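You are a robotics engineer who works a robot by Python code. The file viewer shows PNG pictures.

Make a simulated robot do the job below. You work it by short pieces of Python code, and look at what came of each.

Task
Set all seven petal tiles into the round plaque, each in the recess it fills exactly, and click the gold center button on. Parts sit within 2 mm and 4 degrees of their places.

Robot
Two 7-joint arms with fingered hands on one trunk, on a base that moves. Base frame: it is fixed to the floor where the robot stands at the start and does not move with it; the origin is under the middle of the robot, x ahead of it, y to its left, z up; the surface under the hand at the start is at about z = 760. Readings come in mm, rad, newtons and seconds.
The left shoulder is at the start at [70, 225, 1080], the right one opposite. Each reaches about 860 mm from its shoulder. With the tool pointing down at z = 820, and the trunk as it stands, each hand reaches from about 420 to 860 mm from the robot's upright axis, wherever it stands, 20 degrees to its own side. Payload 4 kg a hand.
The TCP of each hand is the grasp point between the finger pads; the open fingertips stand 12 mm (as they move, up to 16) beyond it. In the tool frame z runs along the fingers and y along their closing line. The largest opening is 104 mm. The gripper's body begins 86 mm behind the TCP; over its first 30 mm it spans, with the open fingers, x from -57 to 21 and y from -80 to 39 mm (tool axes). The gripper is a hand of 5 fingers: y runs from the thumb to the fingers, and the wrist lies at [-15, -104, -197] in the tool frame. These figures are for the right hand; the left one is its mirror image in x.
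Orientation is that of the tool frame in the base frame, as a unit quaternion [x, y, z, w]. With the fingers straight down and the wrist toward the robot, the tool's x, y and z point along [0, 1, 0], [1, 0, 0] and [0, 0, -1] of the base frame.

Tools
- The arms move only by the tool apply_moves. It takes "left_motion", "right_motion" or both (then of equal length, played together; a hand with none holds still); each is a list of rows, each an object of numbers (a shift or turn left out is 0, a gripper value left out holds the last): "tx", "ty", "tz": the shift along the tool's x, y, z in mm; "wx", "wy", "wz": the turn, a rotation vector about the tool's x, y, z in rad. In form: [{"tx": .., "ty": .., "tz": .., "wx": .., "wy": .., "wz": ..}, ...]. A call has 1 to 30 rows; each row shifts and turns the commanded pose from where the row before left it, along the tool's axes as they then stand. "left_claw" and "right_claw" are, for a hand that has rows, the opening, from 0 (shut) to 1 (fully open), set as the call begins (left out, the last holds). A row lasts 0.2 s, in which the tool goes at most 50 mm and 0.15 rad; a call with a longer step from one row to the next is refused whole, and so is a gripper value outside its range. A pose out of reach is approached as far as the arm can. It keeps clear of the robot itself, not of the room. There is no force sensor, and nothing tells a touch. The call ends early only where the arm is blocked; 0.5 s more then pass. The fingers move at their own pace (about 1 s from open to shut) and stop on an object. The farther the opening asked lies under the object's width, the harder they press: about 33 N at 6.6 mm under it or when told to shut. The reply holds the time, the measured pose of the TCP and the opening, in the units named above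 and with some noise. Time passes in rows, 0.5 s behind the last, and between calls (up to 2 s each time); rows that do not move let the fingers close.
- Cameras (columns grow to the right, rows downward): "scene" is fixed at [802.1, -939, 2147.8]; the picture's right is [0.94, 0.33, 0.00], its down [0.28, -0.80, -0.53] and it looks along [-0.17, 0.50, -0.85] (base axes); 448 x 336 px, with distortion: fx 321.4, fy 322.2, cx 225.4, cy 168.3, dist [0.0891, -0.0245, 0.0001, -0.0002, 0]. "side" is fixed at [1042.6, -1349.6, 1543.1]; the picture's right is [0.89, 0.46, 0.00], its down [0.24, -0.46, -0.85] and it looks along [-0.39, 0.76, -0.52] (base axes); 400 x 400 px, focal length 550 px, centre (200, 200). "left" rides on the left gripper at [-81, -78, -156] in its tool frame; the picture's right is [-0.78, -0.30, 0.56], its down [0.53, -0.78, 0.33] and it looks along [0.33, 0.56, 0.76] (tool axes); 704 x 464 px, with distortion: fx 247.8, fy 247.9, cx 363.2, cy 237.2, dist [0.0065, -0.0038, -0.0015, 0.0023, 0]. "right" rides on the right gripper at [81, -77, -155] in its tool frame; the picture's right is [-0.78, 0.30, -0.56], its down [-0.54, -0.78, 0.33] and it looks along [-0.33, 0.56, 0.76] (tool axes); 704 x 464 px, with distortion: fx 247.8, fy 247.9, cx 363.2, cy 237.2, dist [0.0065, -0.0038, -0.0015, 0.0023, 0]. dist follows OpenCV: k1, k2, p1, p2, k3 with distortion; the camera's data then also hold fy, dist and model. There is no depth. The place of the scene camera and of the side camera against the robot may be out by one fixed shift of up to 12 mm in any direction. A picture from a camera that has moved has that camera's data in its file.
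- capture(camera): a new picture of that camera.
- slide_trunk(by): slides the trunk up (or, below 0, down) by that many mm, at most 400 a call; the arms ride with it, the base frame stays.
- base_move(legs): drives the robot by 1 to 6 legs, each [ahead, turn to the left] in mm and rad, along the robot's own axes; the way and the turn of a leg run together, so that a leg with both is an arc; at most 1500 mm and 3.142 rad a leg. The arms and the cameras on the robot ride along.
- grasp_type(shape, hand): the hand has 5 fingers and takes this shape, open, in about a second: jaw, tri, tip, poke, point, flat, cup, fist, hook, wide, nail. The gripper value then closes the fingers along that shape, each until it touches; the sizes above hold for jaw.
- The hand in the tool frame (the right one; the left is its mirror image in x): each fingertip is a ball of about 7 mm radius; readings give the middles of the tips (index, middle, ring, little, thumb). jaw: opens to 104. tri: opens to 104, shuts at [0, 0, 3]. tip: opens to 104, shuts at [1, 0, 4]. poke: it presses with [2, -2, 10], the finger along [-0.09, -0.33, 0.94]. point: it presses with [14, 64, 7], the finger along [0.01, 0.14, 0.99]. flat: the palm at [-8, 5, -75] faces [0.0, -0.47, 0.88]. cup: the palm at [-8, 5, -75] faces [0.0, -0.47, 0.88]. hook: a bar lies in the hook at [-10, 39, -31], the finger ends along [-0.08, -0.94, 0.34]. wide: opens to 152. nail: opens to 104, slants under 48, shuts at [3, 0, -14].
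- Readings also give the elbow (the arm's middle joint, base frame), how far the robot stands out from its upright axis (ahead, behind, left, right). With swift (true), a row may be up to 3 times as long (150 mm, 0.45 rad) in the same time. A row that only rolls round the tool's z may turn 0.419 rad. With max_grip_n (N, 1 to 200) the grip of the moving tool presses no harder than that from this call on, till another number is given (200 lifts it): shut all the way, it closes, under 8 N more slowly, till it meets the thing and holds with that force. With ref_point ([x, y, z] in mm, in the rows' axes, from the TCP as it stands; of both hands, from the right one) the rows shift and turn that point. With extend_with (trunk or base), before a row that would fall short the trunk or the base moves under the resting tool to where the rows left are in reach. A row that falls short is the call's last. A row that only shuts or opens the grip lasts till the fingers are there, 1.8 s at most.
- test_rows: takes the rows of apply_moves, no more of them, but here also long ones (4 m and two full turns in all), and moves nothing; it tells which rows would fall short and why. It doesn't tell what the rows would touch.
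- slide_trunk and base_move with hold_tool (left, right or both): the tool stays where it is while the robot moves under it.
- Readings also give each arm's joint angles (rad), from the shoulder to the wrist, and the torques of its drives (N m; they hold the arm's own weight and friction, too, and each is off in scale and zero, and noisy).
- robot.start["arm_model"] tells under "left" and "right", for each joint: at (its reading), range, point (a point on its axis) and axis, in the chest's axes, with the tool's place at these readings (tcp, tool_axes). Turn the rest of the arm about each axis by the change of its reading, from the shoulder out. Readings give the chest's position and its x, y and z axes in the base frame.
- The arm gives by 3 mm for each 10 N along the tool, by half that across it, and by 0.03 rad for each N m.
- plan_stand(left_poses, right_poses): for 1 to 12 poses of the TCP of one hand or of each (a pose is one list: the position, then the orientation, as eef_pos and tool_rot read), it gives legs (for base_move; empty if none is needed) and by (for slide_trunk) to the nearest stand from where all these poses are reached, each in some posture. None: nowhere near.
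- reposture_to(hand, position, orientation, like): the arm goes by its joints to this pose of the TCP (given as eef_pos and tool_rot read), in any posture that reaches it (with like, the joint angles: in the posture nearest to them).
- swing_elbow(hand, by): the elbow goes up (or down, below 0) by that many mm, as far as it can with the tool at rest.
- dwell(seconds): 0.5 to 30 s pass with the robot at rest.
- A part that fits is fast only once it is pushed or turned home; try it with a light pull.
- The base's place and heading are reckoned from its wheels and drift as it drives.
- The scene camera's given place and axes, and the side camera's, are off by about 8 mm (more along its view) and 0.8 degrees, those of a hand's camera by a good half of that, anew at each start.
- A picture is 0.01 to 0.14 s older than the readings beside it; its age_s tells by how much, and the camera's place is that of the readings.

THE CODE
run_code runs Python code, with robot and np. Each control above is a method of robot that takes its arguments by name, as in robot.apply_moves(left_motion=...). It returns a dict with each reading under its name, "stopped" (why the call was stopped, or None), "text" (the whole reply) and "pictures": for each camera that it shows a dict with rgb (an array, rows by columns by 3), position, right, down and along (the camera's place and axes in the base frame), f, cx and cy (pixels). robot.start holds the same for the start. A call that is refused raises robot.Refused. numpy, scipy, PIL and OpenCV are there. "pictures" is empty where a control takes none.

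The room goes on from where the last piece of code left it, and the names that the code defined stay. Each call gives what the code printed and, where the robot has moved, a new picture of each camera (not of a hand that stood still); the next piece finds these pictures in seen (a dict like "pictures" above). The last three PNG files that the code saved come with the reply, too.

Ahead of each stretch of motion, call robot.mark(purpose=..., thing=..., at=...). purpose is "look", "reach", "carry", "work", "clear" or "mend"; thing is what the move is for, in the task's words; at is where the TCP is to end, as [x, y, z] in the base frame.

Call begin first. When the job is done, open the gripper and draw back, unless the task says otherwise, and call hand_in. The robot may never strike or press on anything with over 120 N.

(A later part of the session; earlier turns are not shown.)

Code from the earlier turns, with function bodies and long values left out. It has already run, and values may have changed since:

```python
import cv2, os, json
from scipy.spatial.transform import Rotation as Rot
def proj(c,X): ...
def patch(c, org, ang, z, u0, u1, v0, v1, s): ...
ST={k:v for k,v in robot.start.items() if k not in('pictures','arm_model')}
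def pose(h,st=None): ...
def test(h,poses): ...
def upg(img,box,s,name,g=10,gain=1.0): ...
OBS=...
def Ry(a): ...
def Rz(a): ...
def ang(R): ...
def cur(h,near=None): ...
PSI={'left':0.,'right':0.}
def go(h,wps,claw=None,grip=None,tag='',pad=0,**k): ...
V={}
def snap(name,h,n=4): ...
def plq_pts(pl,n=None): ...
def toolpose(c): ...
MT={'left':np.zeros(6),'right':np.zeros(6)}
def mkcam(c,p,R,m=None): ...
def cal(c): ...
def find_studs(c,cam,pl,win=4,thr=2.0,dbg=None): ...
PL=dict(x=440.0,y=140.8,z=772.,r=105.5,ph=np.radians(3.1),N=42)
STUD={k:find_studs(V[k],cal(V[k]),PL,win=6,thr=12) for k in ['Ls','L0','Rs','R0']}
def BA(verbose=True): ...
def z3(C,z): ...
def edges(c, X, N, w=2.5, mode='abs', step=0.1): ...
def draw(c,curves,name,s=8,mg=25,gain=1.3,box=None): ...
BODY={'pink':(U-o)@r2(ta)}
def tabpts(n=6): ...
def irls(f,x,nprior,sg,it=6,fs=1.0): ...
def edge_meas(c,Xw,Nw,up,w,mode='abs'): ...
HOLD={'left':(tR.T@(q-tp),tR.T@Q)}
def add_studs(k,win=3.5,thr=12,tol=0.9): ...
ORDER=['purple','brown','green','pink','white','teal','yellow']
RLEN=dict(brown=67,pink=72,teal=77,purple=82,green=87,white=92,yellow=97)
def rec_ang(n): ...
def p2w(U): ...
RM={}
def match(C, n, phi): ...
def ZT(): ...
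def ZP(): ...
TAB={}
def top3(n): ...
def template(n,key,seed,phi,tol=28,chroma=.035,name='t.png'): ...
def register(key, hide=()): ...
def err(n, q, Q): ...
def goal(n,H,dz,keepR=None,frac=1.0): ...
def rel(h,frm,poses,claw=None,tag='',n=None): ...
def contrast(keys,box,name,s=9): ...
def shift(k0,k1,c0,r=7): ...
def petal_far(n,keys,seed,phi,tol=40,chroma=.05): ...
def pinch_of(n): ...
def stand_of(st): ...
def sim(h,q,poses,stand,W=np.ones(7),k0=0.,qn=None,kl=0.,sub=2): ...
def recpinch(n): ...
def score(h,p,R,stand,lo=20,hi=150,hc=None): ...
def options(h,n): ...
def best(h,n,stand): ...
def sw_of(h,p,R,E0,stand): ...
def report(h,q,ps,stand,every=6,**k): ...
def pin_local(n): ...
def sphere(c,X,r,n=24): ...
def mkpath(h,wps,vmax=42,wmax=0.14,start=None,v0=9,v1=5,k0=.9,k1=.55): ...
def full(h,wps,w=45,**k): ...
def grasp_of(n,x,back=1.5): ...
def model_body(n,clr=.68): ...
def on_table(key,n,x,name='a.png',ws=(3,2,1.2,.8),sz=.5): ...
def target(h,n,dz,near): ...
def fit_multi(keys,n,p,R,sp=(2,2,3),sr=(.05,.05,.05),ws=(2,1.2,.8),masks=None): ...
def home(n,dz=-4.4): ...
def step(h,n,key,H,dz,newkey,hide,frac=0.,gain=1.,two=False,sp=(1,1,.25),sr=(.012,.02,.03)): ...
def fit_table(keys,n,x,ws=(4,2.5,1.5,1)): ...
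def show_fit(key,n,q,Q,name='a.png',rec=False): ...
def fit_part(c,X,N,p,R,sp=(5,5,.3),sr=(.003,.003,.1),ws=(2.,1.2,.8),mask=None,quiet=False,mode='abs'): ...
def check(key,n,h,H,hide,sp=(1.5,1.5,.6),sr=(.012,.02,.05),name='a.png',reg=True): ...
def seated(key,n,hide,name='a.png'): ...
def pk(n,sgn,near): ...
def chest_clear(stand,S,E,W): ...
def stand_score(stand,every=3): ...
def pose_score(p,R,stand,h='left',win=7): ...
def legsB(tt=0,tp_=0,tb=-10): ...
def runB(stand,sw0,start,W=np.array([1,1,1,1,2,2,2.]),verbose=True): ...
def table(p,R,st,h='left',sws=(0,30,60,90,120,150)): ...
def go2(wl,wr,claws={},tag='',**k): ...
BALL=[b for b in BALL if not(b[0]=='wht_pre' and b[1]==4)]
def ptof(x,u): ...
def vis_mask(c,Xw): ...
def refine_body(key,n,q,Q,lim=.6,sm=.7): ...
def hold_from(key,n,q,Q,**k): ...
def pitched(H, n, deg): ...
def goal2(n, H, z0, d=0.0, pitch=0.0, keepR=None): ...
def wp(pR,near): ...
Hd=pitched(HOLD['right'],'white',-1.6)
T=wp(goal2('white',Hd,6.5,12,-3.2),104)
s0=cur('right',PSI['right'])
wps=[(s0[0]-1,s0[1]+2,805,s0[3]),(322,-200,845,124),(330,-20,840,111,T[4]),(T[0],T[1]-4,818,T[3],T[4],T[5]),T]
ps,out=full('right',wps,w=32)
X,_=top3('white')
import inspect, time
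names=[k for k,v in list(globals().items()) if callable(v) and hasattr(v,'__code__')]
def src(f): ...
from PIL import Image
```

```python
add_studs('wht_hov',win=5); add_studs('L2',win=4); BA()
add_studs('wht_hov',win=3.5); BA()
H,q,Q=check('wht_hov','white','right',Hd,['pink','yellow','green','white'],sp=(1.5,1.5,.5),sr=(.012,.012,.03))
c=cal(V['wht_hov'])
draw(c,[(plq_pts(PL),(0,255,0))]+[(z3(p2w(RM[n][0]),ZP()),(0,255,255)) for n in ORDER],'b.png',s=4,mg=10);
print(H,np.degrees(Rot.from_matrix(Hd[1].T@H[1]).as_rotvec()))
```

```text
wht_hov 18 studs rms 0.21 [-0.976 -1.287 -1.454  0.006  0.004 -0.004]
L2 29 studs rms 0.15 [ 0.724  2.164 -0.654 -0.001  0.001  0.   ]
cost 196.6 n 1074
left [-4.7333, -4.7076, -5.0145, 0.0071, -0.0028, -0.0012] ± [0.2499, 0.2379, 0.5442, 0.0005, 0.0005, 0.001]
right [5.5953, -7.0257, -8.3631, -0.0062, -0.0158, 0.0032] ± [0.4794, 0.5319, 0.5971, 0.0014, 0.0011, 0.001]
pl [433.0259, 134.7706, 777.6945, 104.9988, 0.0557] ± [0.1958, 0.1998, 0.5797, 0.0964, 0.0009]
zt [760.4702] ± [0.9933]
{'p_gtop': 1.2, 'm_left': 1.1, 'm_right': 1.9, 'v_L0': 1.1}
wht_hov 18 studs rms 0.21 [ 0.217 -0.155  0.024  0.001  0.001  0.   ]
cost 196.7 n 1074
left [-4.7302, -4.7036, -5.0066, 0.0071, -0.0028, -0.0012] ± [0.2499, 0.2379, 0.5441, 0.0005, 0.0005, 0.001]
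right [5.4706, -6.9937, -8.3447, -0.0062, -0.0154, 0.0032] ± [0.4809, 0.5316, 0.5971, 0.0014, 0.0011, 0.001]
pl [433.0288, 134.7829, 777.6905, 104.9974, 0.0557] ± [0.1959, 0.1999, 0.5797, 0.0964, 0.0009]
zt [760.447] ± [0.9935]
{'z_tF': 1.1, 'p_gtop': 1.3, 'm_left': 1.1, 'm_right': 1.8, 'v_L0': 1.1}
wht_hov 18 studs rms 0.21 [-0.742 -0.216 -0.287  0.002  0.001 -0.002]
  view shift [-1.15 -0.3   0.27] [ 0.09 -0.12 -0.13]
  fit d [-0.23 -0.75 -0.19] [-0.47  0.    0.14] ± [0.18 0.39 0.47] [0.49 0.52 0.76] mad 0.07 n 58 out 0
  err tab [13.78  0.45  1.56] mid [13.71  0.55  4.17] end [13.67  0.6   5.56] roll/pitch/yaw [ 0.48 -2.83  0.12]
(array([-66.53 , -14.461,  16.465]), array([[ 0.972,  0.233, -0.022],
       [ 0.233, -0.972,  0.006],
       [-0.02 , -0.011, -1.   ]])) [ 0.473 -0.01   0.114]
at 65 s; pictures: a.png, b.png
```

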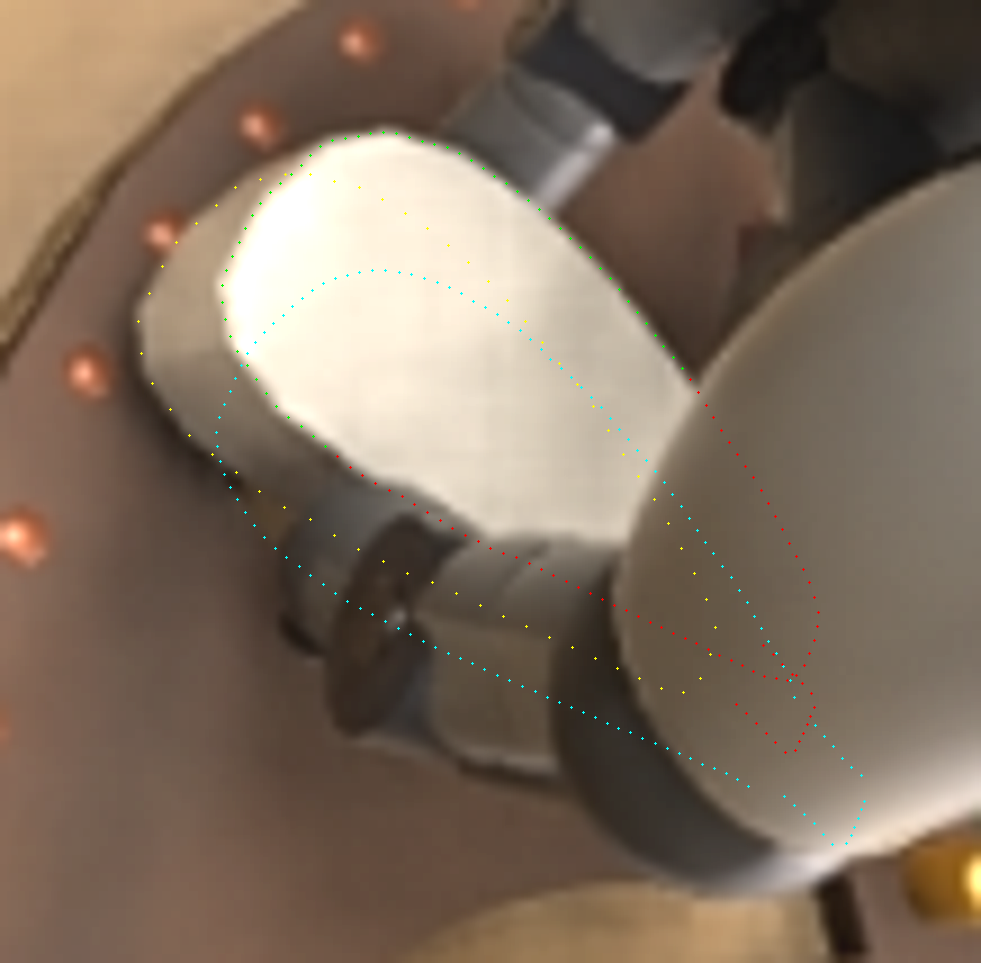

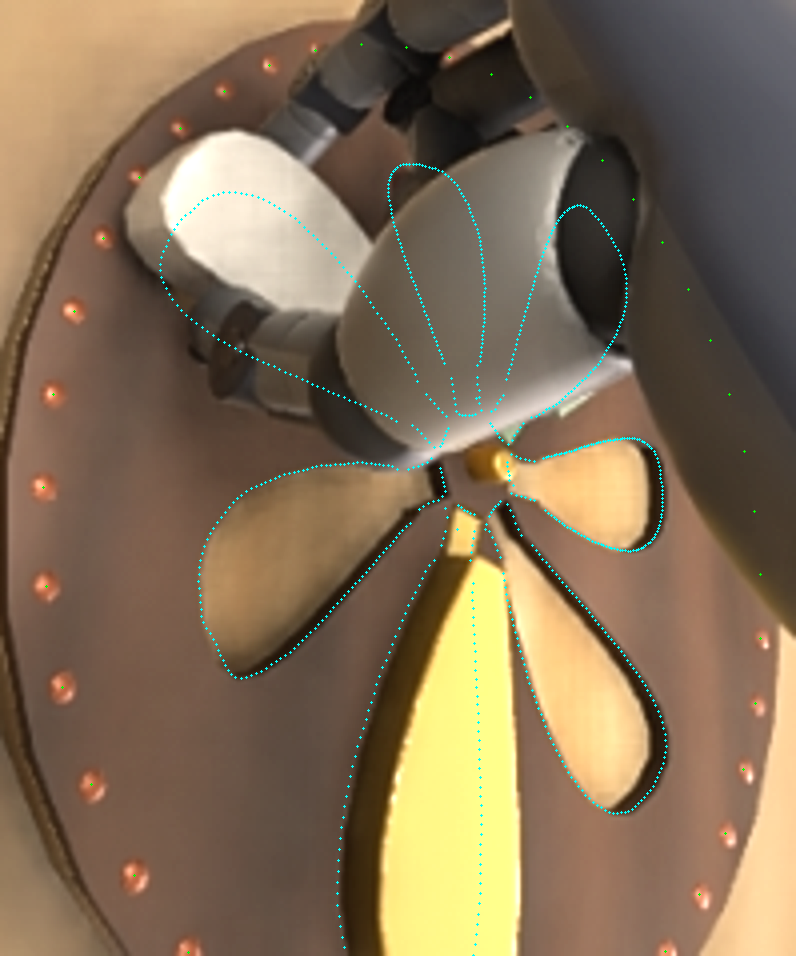

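```python
frm=V['wht_hov']['tp']
ps=[goal2('white',H,z0,d,-2.8,frm[1]) for z0,d in ((2.6,12.5),(1.5,9.5),(1.3,5),(1.3,1.5))]
print([ (p-frm[0]).round(2) for p,R in ps], ang(ps[-1][1]), ang(frm[1]))
robot.mark(purpose='carry',thing='white petal tile',at=[float(v) for v in ps[-1][0]])
rel('right',frm,ps,tag='wht_slide'); snap('wht_sl','right',6)
H2,q,Q=check('wht_sl','white','right',H,['pink','yellow','green','white'],sp=(1,1,.3),sr=(.012,.012,.02))
print('miss',(V['wht_sl']['tp'][0]-ps[-1][0]).round(2),(toolpose(V['wht_sl'])[0]-toolpose(V['wht_hov'])[0]).round(2))
print(H2[0]-H[0],np.degrees(Rot.from_matrix(H[1].T@H2[1]).as_rotvec()))
```

```text
[array([ 1.2 ,  0.56, -1.75]), array([ 4.2 ,  0.6 , -2.85]), array([ 8.7 ,  0.65, -3.05]), array([12.2 ,  0.69, -3.05])] (np.float64(104.09923041860368), np.float64(1.592473093980923), np.float64(-0.5275082980509358)) (np.float64(104.22970047591654), np.float64(1.592473093980923), np.float64(-0.5275082980509103))
t 66.7 right [364.   133.8  794.8  103.79   2.01  -0.59] grip 28.7 idx [ 1.2 21.3  3.9] thumb [  2.1 -21.2   2.8] swivel 57 [132.] ['bowl'] q [0.806, 0.161, -1.379, 1.52, 1.213, -1.026, -0.627] tau [12.62, -3.04, 6.16, 3.25, -0.4, 0.94, -0.02] chest [-0.8, 0.5, 1231.1]
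few studs 0
Traceback (most recent call last):
  File "code70", line 17, in check
    tp,tR=register(key,hide) if reg else V[key]['tp']; H2,q,Q=hold_from(key,n,tp+tR@H[0],tR@H[1],sp=sp,sr=sr); err(n,q,Q)
          ~~~~~~~~^^^^^^^^^^
  File "code34", line 31, in register
    x,_,_=irls(lambda x:np.r_[((proj(mkcam(c0,*P(x)),SP)-U)/.3).ravel(),x/sg],np.zeros(6),6,sg)
          ~~~~^^^^^^^^^^^^^^^^^^^^^^^^^^^^^^^^^^^^^^^^^^^^^^^^^^^^^^^^^^^^^^^^^^^^^^^^^^^^^^^^^
  File "code29", line 5, in irls
    r=f(x); J=np.array([(f(x+e*s*1e-3)-r)/(s*1e-3) for e,s in zip(np.eye(len(x)),sg)]).T
  File "code34", line 31, in <lambda>
    x,_,_=irls(lambda x:np.r_[((proj(mkcam(c0,*P(x)),SP)-U)/.3).ravel(),x/sg],np.zeros(6),6,sg)
                                ~~~~~~~~~~~~~~~~~~~~~~~~^~
ValueError: operands could not be broadcast together with shapes (0,2) (0,)
at 67 s; pictures: scene, right, side
```

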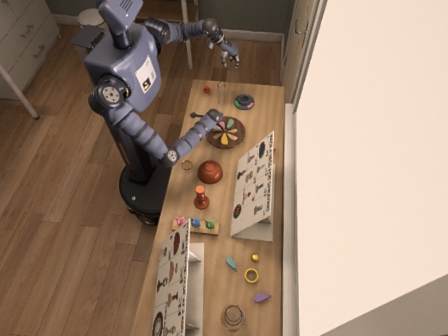

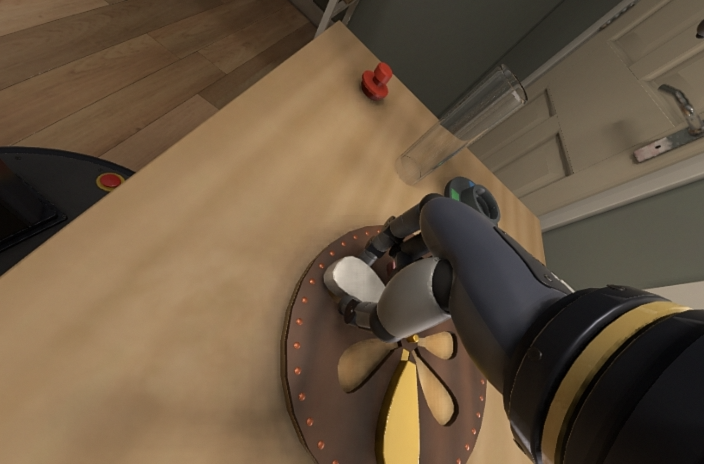

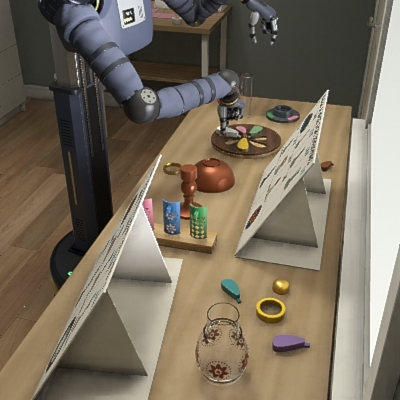

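```python
c=cal(V['wht_sl'])
draw(c,[(plq_pts(PL),(0,255,0))]+[(z3(p2w(RM[n][0]),ZP()),(0,255,255)) for n in ORDER],'b.png',s=4,mg=10);
print(toolpose(V['wht_sl']),toolpose(V['wht_hov']))
snap('L3','left',6); c=cal(V['L3'])
draw(c,[(plq_pts(PL),(0,255,0))]+[(z3(p2w(RM[n][0]),ZP()),(0,255,255)) for n in ORDER],'a.png',s=4,mg=10);
```

```text
(array([364.087, 134.137, 794.626]), array([[-0.97 , -0.239, -0.036],
       [-0.239,  0.971,  0.001],
       [ 0.034,  0.01 , -0.999]])) (array([352.863, 132.137, 796.259]), array([[-0.968, -0.248, -0.031],
       [-0.248,  0.969,  0.001],
       [ 0.03 ,  0.008, -1.   ]]))
at 67 s; pictures: b.png, a.png
```

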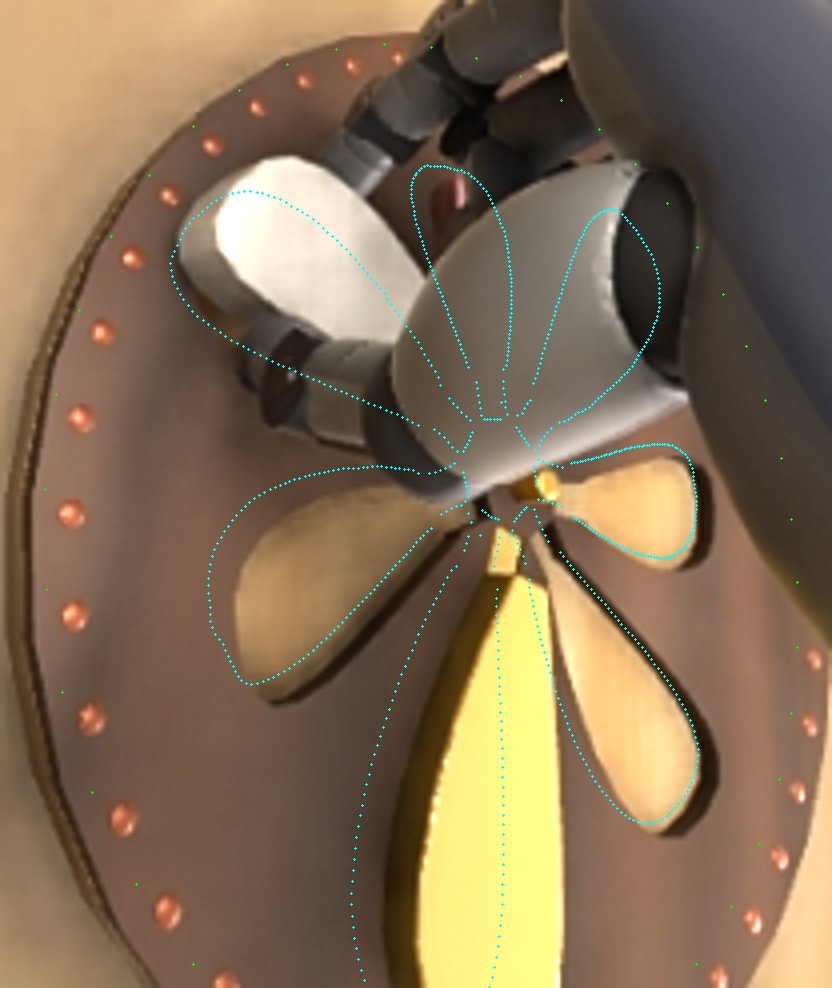

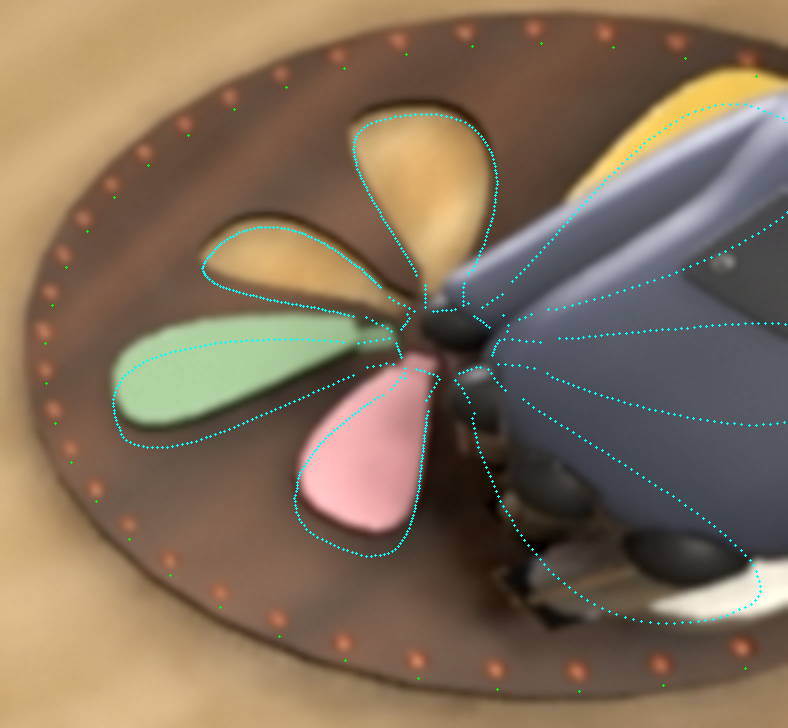

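```python
PL0=dict(PL)
register('L2',['pink','yellow','green','white','teal'])
V['L3']['tp']=V['L2']['tp']
def plq_fit(keys,guess=(4,0,0),wins=(5,3.5)):
    x=np.array(guess,float)
    for w in wins:
        pl=dict(PL0,x=PL0['x']+x[0],y=PL0['y']+x[1],ph=PL0['ph']+x[2]); Ls=[find_studs(V[k],cal(V[k]),pl,win=w,thr=12) for k in keys]; cs=[cal(V[k]) for k in keys]
        def f(x):
            SP=plq_pts(dict(PL0,x=PL0['x']+x[0],y=PL0['y']+x[1],ph=PL0['ph']+x[2]))
            return np.concatenate([((proj(c,SP[[l[0] for l in L]])-np.array([l[1] for l in L]))/.3).ravel() for c,L in zip(cs,Ls)])
        x,rr,s_=irls(f,x,0,[1,1,.01])
    print(keys,[len(L) for L in Ls],x[:2].round(2),np.degrees(x[2]).round(2),'rms px',(np.sqrt(np.mean(rr**2))*.3).round(2)); return x
xl=plq_fit(['L3']); xr=plq_fit(['wht_sl'])
p,R=pose('right'); F=np.array(ST['right_fingertips']); print(F); print((p+F@R.T).round(1))
```

```text
L2 29 studs rms 0.15 [ 0.613  1.985 -0.799 -0.002  0.001  0.   ]
  view shift [-0.06  1.43 -0.28] [ 0.02 -0.02  0.06]
['L3'] [29] [ 5.82 -0.27] 0.4 rms px 0.12
['wht_sl'] [19] [ 6.07 -0.03] 0.3 rms px 0.44
[[  1.2  21.3   3.9]
 [ -8.3  -2.1 -59.1]
 [-24.5  -3.7 -66.2]
 [-36.2  -5.1 -69.4]
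 [  2.1 -21.2   2.8]]
[[357.6 154.2 791.2]
 [374.7 133.6 853.5]
 [391.1 135.9 860.1]
 [402.9 137.4 862.8]
 [366.9 112.7 791.9]]
at 67 s; pictures: none, as the robot has not moved
```

```python
PL.update(x=PL0['x']+5.85,y=PL0['y']-.25,ph=PL0['ph']+np.radians(.38))
H2,q,Q=check('wht_sl','white','right',H,['pink','yellow','green','white'],sp=(1.5,1.5,.5),sr=(.02,.02,.03))
print(H2[0]-H[0],np.degrees(Rot.from_matrix(H[1].T@H2[1]).as_rotvec()))
# recess outline and the petal's foot near the neck, in recess axes
A=Rz(PL['ph']+rec_ang('white')); o=np.array([PL['x'],PL['y'],ZP()])
Rw=(z3(p2w(RM['white'][0]),ZP())-o)@A
t,tn=tabpts(); Fp=(q+np.r_[z3(BODY['white'],0),z3(t+TAB.get('white',(.2,-.4)),0)]@Q.T-o)@A
im=np.full((500,1100,3),255,np.uint8)
for P,col in ((Rw,(0,0,255)),(Fp,(255,0,0))):
    for p in P: cv2.circle(im,(int(p[0]*10),int(250-p[1]*10)),2,col,-1)
Image.fromarray(im).save('b.png')
print(TAB, Rw[Rw[:,0]<30][:,:2].round(1).tolist())
```

```text
wht_sl 19 studs rms 0.20 [ 0.283 -0.353 -1.252  0.002  0.     0.   ]
  view shift [-0.06 -0.36 -0.49] [ 0.1  -0.12 -0.01]
  fit d [-1.4  -0.28 -0.11] [-0.7   0.85 -1.33] ± [0.2  0.39 0.48] [0.55 0.63 0.85] mad 0.08 n 58 out 0
  err tab [ 8.99 -0.04 -1.78] mid [ 8.9  -1.91  1.85] end [ 8.92 -2.9   3.8 ] roll/pitch/yaw [ 1.06 -3.94 -2.02]
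[ 1.962 -1.263  0.937] [ 0.621 -0.86  -1.36 ]
{'pink': array([ 0.138, -0.523]), 'yellow': array([ 0.037, -0.621]), 'purple': array([ 0.138, -0.523]), 'brown': array([ 0.138, -0.523]), 'green': array([ 0.158, -0.431]), 'white': array([ 0.138, -0.523]), 'teal': array([ 0.138, -0.523])} [[29.5, 7.0], [28.1, 6.5], [26.7, 6.0], [25.2, 5.6], [23.7, 5.3], [23.1, -5.9], [24.4, -6.9], [25.8, -7.6], [27.2, -8.1], [28.6, -8.6], [12.0, 3.7], [13.5, 3.6], [15.0, 3.4], [16.5, 3.3], [18.0, 3.4], [19.5, 3.4], [12.0, -4.5], [13.5, -4.4], [15.0, -4.4], [16.5, -4.7], [18.0, -4.8], [19.5, -5.0], [10.5, -2.5], [10.5, -1.5], [10.4, -0.5], [10.4, 0.5], [10.4, 1.5], [10.6, 2.5]]
at 67 s; pictures: a.png, b.png
```

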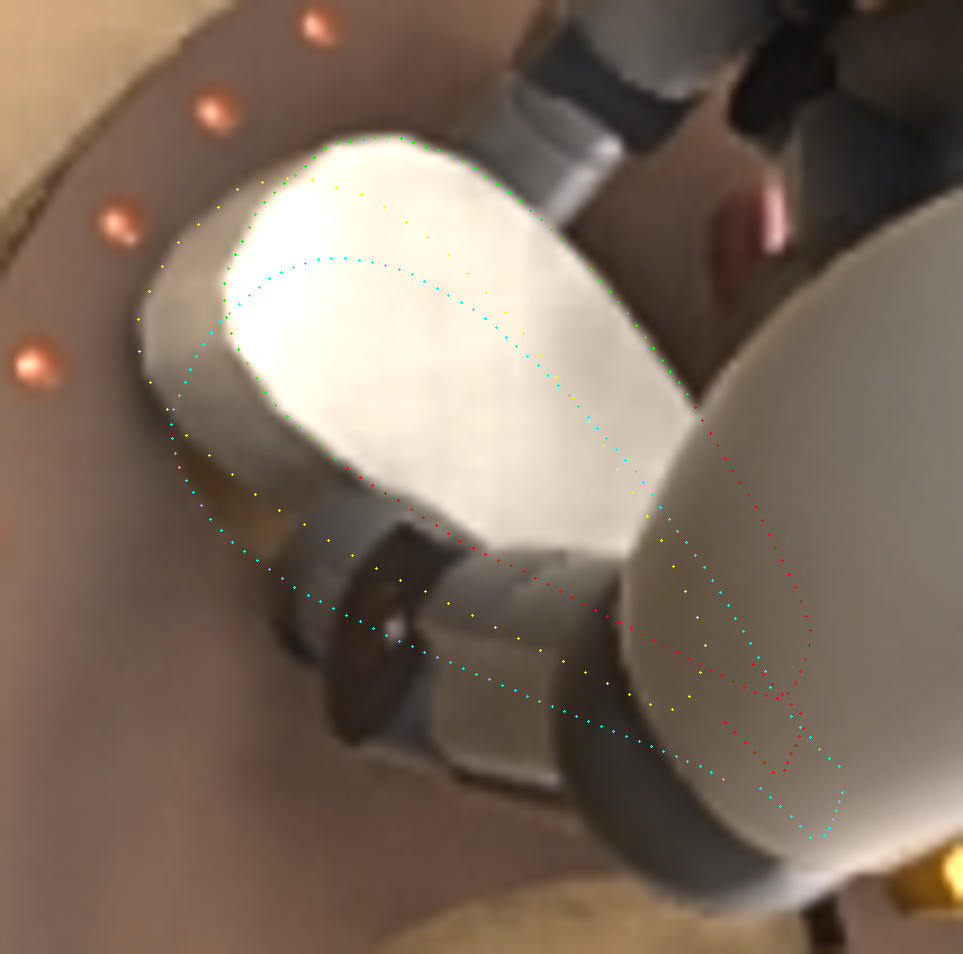

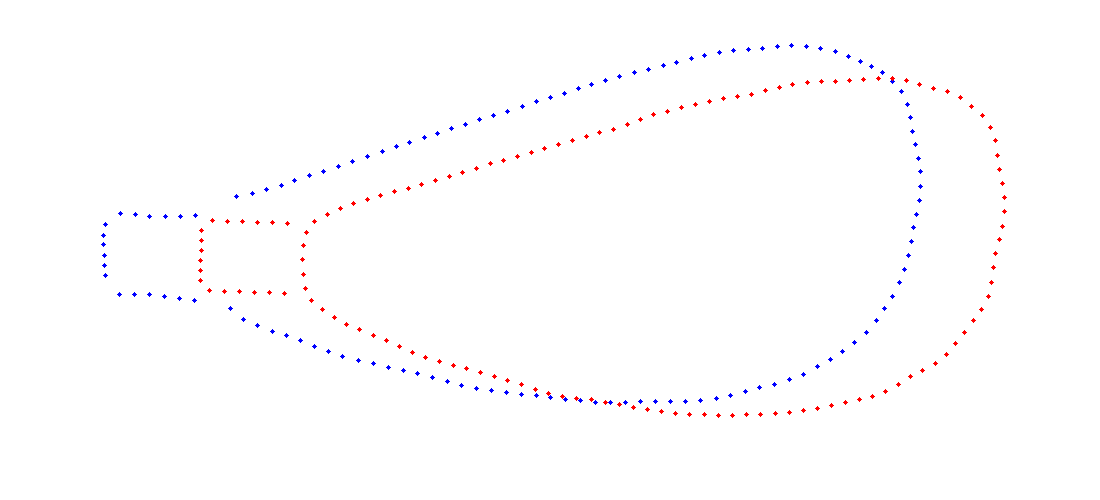

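```python
print([np.array(V[k]['st']['right_fingertips'])[[0,4]].tolist() for k in ('wht_closed','wht_hov','wht_sl')])
frm=V['wht_sl']['tp']; err('white',frm[0]+frm[1]@H[0],frm[1]@H[1])
ps=[goal2('white',H,z0,d,pt) for z0,d,pt in ((2.8,9.6,-3),(4.4,9,-1.8),(4.4,4,-.3),(3.6,0,.7))]
print([ ((p-frm[0]).round(2),np.round(ang(R),1)) for p,R in ps])
print(test('right',ps)['text'].split('\n')[0]); report('right',ST['right_joint angles'],ps,stand_of(ST))
robot.mark(purpose='mend',thing='white petal tile',at=[float(v) for v in ps[-1][0]])
rel('right',frm,ps,tag='wht_up'); snap('wht_up','right',6); snap('L4','left',6)
V['L4']['tp']=V['L2']['tp']; plq_fit(['L4'],(5.8,-.3,.007))
H2,q,Q=check('wht_up','white','right',H,['pink','yellow','green','white'],sp=(1,1,.3),sr=(.012,.015,.02))
print('miss',(V['wht_up']['tp'][0]-ps[-1][0]).round(2))
print(H2[0]-H[0],np.degrees(Rot.from_matrix(H[1].T@H2[1]).as_rotvec()))
```

```text
[[[1.4, 20.0, 3.6], [-0.1, -21.9, 3.3]], [[1.4, 20.0, 3.6], [-0.1, -21.9, 3.3]], [[1.2, 21.3, 3.9], [2.1, -21.2, 2.8]]]
  err tab [ 7.34 -1.41 -1.07] mid [ 7.28 -2.04  1.77] end [ 7.28 -2.37  3.28] roll/pitch/yaw [ 0.41 -3.09 -0.67]
[(array([-2.31, -2.23,  0.84]), array([104.5,   1.6,  -1. ])), (array([-2.03, -2.22,  2.44]), array([104.5,   0.5,  -0.8])), (array([ 2.58, -2.14,  2.44]), array([104.5,  -1. ,  -0.4])), (array([ 6.32, -2.07,  1.64]), array([104.5,  -2. ,  -0.2]))]
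every row is in reach
   arm clearance (131, 'bowl', 0) limit margin (np.float64(0.57), 'J2', 0) swivel [56, 58] q [ 0.81  0.18 -1.39  1.55  1.16 -1.   -0.63]
t 68.0 right [369.3  131.6  794.7  104.71  -1.96   0.02] grip 28.8 idx [ 1.2 21.3  3.9] thumb [  2.1 -21.2   2.8] swivel 57 [133.] ['bowl'] q [0.81, 0.175, -1.389, 1.553, 1.159, -1.007, -0.63] tau [13.19, -2.5, 6.36, 3.56, -0.5, 0.92, 0.01] chest [-0.8, 0.5, 1231.1]
['L4'] [29] [11.85 -1.13] 0.9 rms px 0.11
few studs 3
  view shift [-2.31  0.75 -0.5 ] [0.09 0.2  0.25]
  fit d [-1.15 -1.22 -0.23] [-1.59  3.54 -3.63] ± [0.18 0.3  0.29] [0.44 0.57 0.74] mad 0.21 n 58 out 2
  err tab [ 4.92  2.46 -0.47] mid [ 4.87 -0.4   2.4 ] end [ 4.95 -1.91  3.97] roll/pitch/yaw [ 1.67 -3.12 -3.08]
miss [-2.78  1.15 -1.77]
[ 3.339 -4.268  3.386] [ 1.526 -3.592 -3.607]
at 68 s; pictures: scene, right, side, a.png
```

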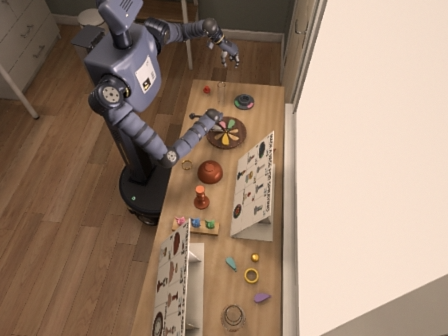

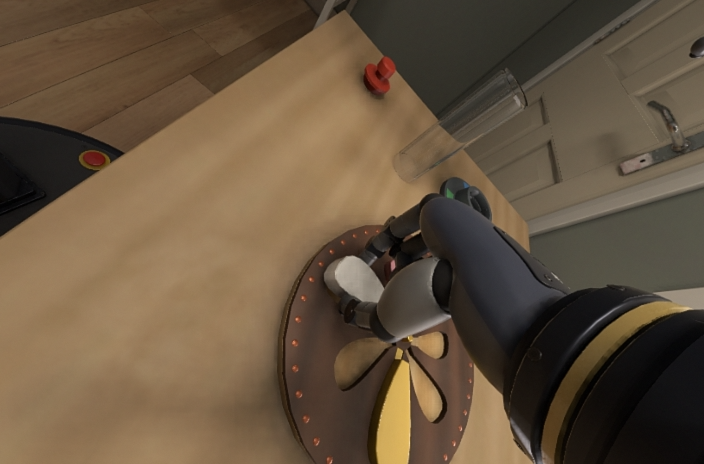

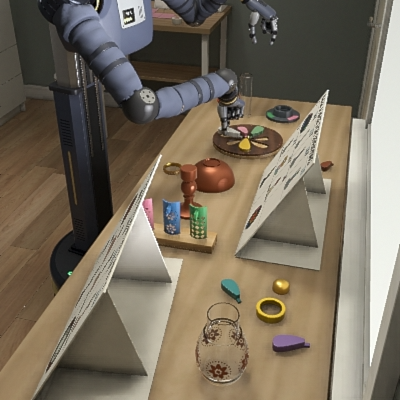

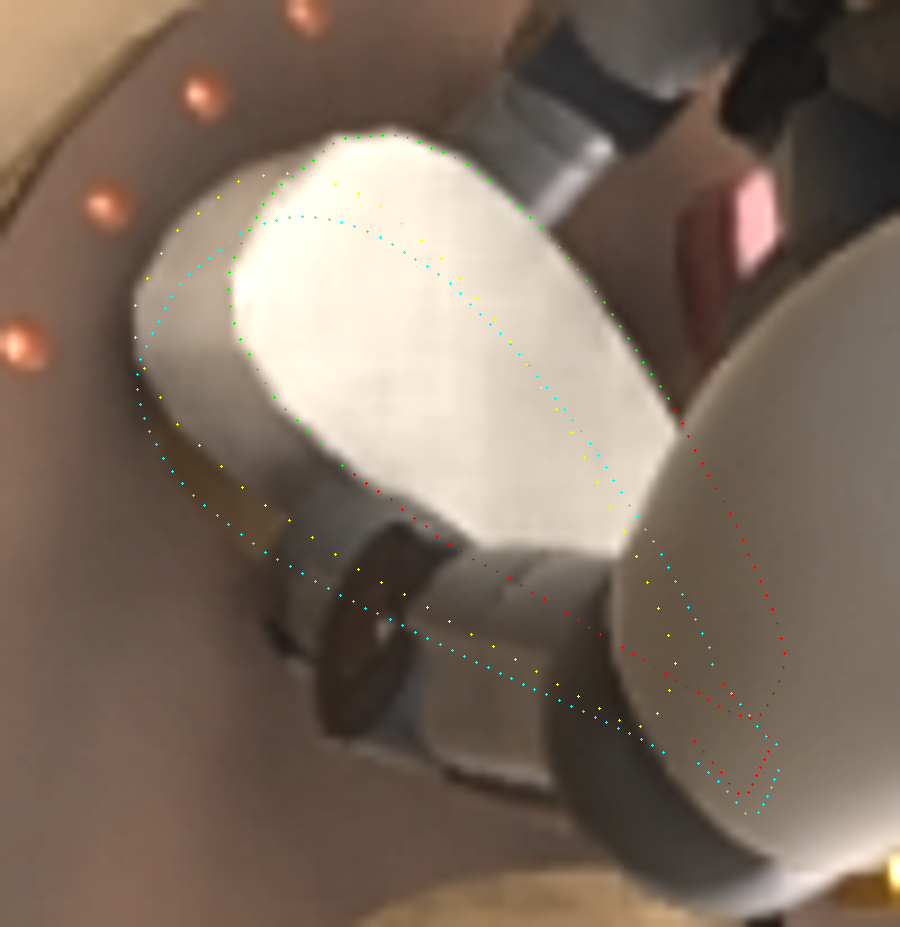

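```python
PL1=dict(PL)
PL.update(x=PL0['x']+11.85,y=PL0['y']-1.13,ph=PL0['ph']+np.radians(.9))
PL2=dict(PL)
for pt in (-4,-8):
    H2,q,Q=check('wht_up','white','right',pitched(H,'white',pt),['pink','yellow','green','white'],sp=(2,2,.5),sr=(.03,.08,.06))
    H2,q,Q=check('wht_up','white','right',H2,['pink','yellow','green','white'],sp=(2,2,.5),sr=(.03,.08,.06),reg=False)
    print(H2[0]-H[0],np.degrees(Rot.from_matrix(H[1].T@H2[1]).as_rotvec()))
ims=[upg(V[k]['rgb'],(310,240,410,340),6,None,g=0,gain=1.3) for k in ('wht_at','wht_closed','wht_hov','wht_sl','wht_up')]
Image.fromarray(np.vstack([np.hstack(ims[:3]),np.hstack(ims[3:]+[ims[0]*0])])).save('b.png')
```

```text
wht_up 20 studs rms 0.19 [ 1.06  -0.713 -0.267  0.004  0.     0.001]
  view shift [ 0.62 -0.23  0.66] [ 0.12 -0.17 -0.05]
  fit d [-1.81 -0.6  -0.13] [-1.79  2.36 -1.54] ± [0.28 0.43 0.49] [0.57 0.71 1.07] mad 0.06 n 58 out 0
  err tab [ 9.14  0.61 -1.89] mid [ 8.92 -1.19  3.24] end [ 8.87 -2.14  6.  ] roll/pitch/yaw [ 1.8  -5.58 -1.88]
  fit d [-0.07  0.07 -0.04] [-0.19  0.18  0.26] ± [0.28 0.42 0.48] [0.54 0.7  1.07] mad 0.09 n 61 out 0
  err tab [ 9.26  0.42 -2.06] mid [ 9.03 -1.16  3.24] end [ 8.96 -1.99  6.1 ] roll/pitch/yaw [ 2.   -5.75 -1.63]
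[ 4.209 -1.385  7.091] [ 1.911 -6.584 -1.32 ]
wht_up 20 studs rms 0.19 [ 1.06  -0.713 -0.267  0.004  0.     0.001]
  view shift [ 0.62 -0.23  0.66] [ 0.12 -0.17 -0.05]
  fit d [-1.75  0.14 -0.08] [-1.38 -1.33 -1.13] ± [0.29 0.43 0.49] [0.56 0.71 1.08] mad 0.08 n 58 out 0
  err tab [ 9.01 -0.48 -3.14] mid [ 8.77 -1.94  2.26] end [ 8.69 -2.71  5.15] roll/pitch/yaw [ 1.44 -5.87 -1.52]
  fit d [-0.04  0.07 -0.03] [-0.17  0.05  0.19] ± [0.29 0.42 0.48] [0.54 0.7  1.07] mad 0.09 n 61 out 0
  err tab [ 9.06 -0.63 -3.2 ] mid [ 8.81 -1.93  2.24] end [ 8.72 -2.61  5.17] roll/pitch/yaw [ 1.62 -5.92 -1.33]
[ 3.802 -0.336  8.289] [ 1.527 -6.75  -1.025]
at 68 s; pictures: a.png, b.png
```

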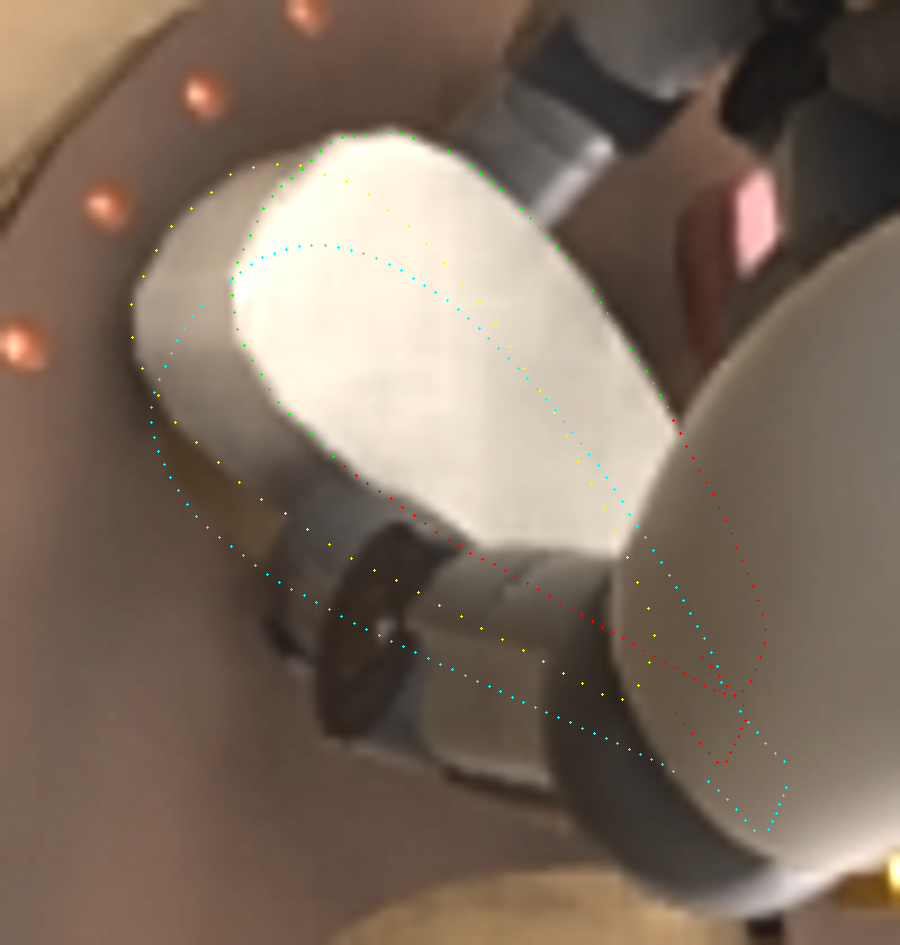

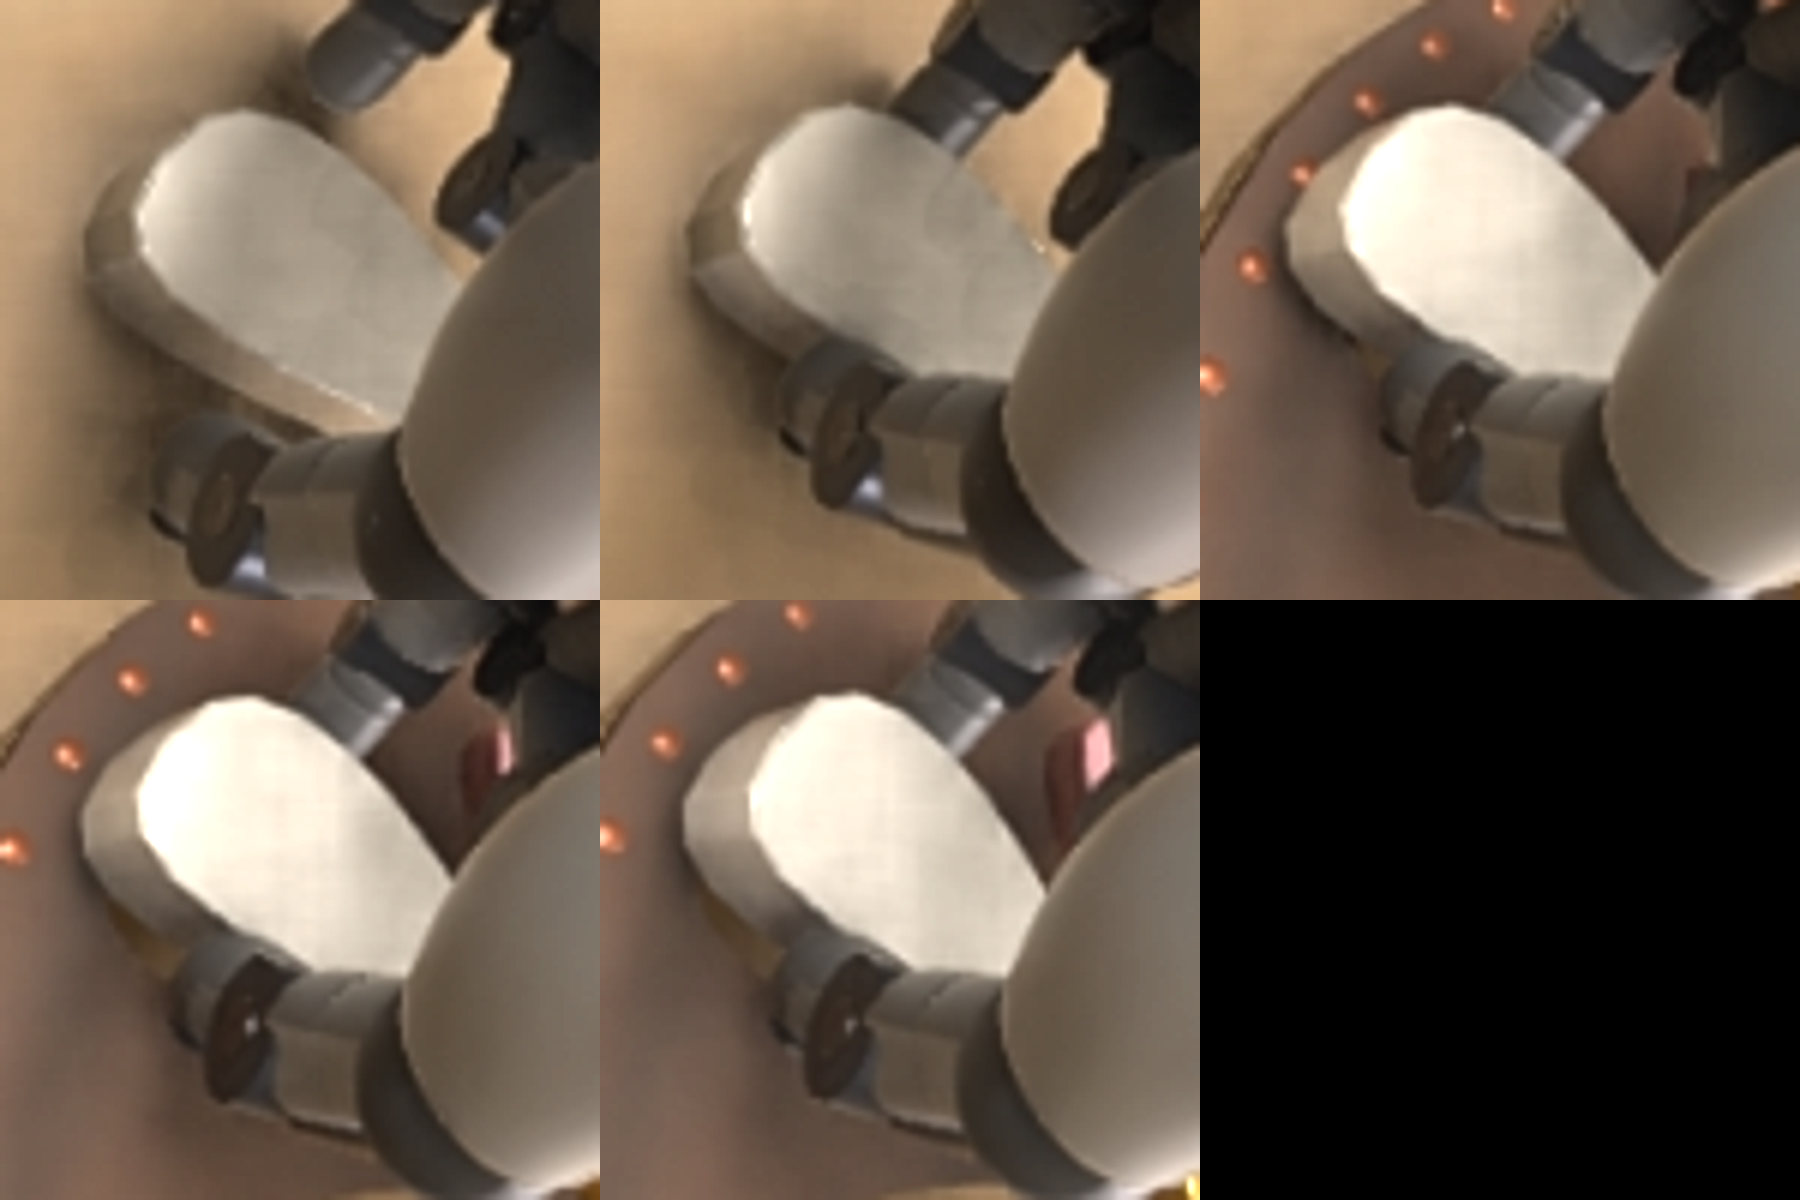

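```python
def pivot(H,deg,c=(0.7,0,3.4)):
    # in-hand pose after the petal has turned about the pinch line (tool y)
    c=np.array(c,float); G=Ry(np.radians(deg)); return (c+G@(H[0]-c),G@H[1])
Hp=pivot(H,6.8); print(np.degrees(Rot.from_matrix(H[1].T@Hp[1]).as_rotvec()),Hp[0]-H[0])
frm=V['wht_up']['tp']; err('white',frm[0]+frm[1]@Hp[0],frm[1]@Hp[1])
H3,q,Q=check('wht_up','white','right',Hp,[],sp=(2,1,.3),sr=(.012,.03,.04),reg=False,name=None)
ps=[goal2('white',H3,z0,d,pt,kr) for z0,d,pt,kr in ((3.4,12.8,-6,frm[1]),(7,13.5,-5,None),(9.5,10,-3.5,None),(9.5,4,-3,None),(7.5,0,-3,None))]
print([ ((p-frm[0]).round(2),np.round(ang(R),1)) for p,R in ps])
print(test('right',ps)['text'].split('\n')[0]); report('right',ST['right_joint angles'],ps,stand_of(ST))
```

```text
[ 1.584 -6.613  0.039] [2.02  0.    7.868]
  err tab [ 7.43 -1.14 -2.75] mid [ 7.17 -1.47  2.59] end [ 7.04 -1.64  5.46] roll/pitch/yaw [ 1.68 -5.78 -0.27]
  fit d [-1.7  -0.06 -0.03] [-0.09  0.09 -1.07] ± [0.24 0.3  0.29] [0.43 0.65 0.9 ] mad 0.08 n 59 out 0
  err tab [ 9.15 -0.37 -2.84] mid [ 8.9  -1.67  2.58] end [ 8.81 -2.36  5.5 ] roll/pitch/yaw [ 1.72 -5.89 -1.34]
[(array([-3.88, -1.81,  0.44]), array([106. ,  -2.1,  -0. ])), (array([-4.8 , -2.31,  4.09]), array([105.9,  -3.3,  -1.5])), (array([-1.7 , -2.23,  6.64]), array([105.9,  -4.8,  -1.2])), (array([ 4.17, -2.07,  6.66]), array([106. ,  -5.3,  -1. ])), (array([ 8.17, -1.96,  4.66]), array([106. ,  -5.3,  -1. ]))]
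every row is in reach
   arm clearance (134, 'bowl', 0) limit margin (np.float64(0.58), 'J2', 0) swivel [58, 58] q [ 0.81  0.2  -1.39  1.57  1.15 -0.97 -0.68]
at 68 s; pictures: scene, side
```

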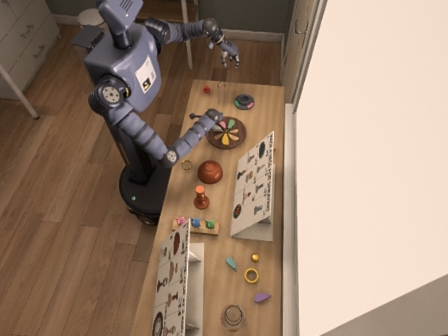

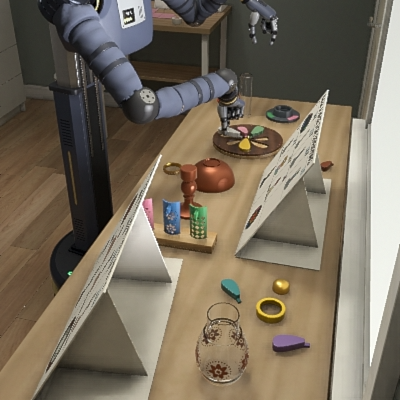

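```python
robot.mark(purpose='mend',thing='white petal tile',at=[float(v) for v in ps[-1][0]])
rel('right',frm,ps,tag='wht_up2'); snap('wht_up2','right',6); snap('L5','left',6)
V['L5']['tp']=V['L2']['tp']; x=plq_fit(['L5'],(11.8,-1.1,.016))
PL.update(x=PL0['x']+x[0],y=PL0['y']+x[1],ph=PL0['ph']+x[2])
H4,q,Q=check('wht_up2','white','right',H3,['pink','yellow','green','white'],sp=(2,1,.3),sr=(.012,.04,.04))
print('miss',(V['wht_up2']['tp'][0]-ps[-1][0]).round(2))
print(H4[0]-H3[0],np.degrees(Rot.from_matrix(H3[1].T@H4[1]).as_rotvec()))
```

```text
t 69.4 right [381.4  128.6  799.5  105.71  -5.    -1.05] grip 27.4 idx [ 0.  19.8  4.2] thumb [  0.2 -22.3   3.4] swivel 57 [134.] ['bowl'] q [0.812, 0.199, -1.381, 1.573, 1.152, -0.977, -0.674] tau [11.33, -3.74, 5.59, 4.65, 0.27, 0.76, 0.16] chest [-0.3, 0.4, 1231.1]
['L5'] [29] [12.18 -1.14] 0.97 rms px 0.11
wht_up2 27 studs rms 0.24 [ 0.053  0.205 -0.27  -0.     0.001  0.001]
  view shift [-0.4   0.09 -0.11] [ 0.06 -0.1  -0.  ]
  fit d [1.91 0.97 0.14] [ 0.87 -3.6   2.28] ± [0.25 0.29 0.29] [0.47 0.66 0.85] mad 0.13 n 62 out 0
  err tab [-4.56 -1.24  6.61] mid [-4.65  0.41  6.17] end [-4.76  1.28  5.9 ] roll/pitch/yaw [-0.87  0.44  1.81]
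miss [ 2.25 -1.08 -0.51]
[-3.785  2.498 -3.099] [-0.67   3.61   2.328]
at 69 s; pictures: scene, right, side, a.png
```

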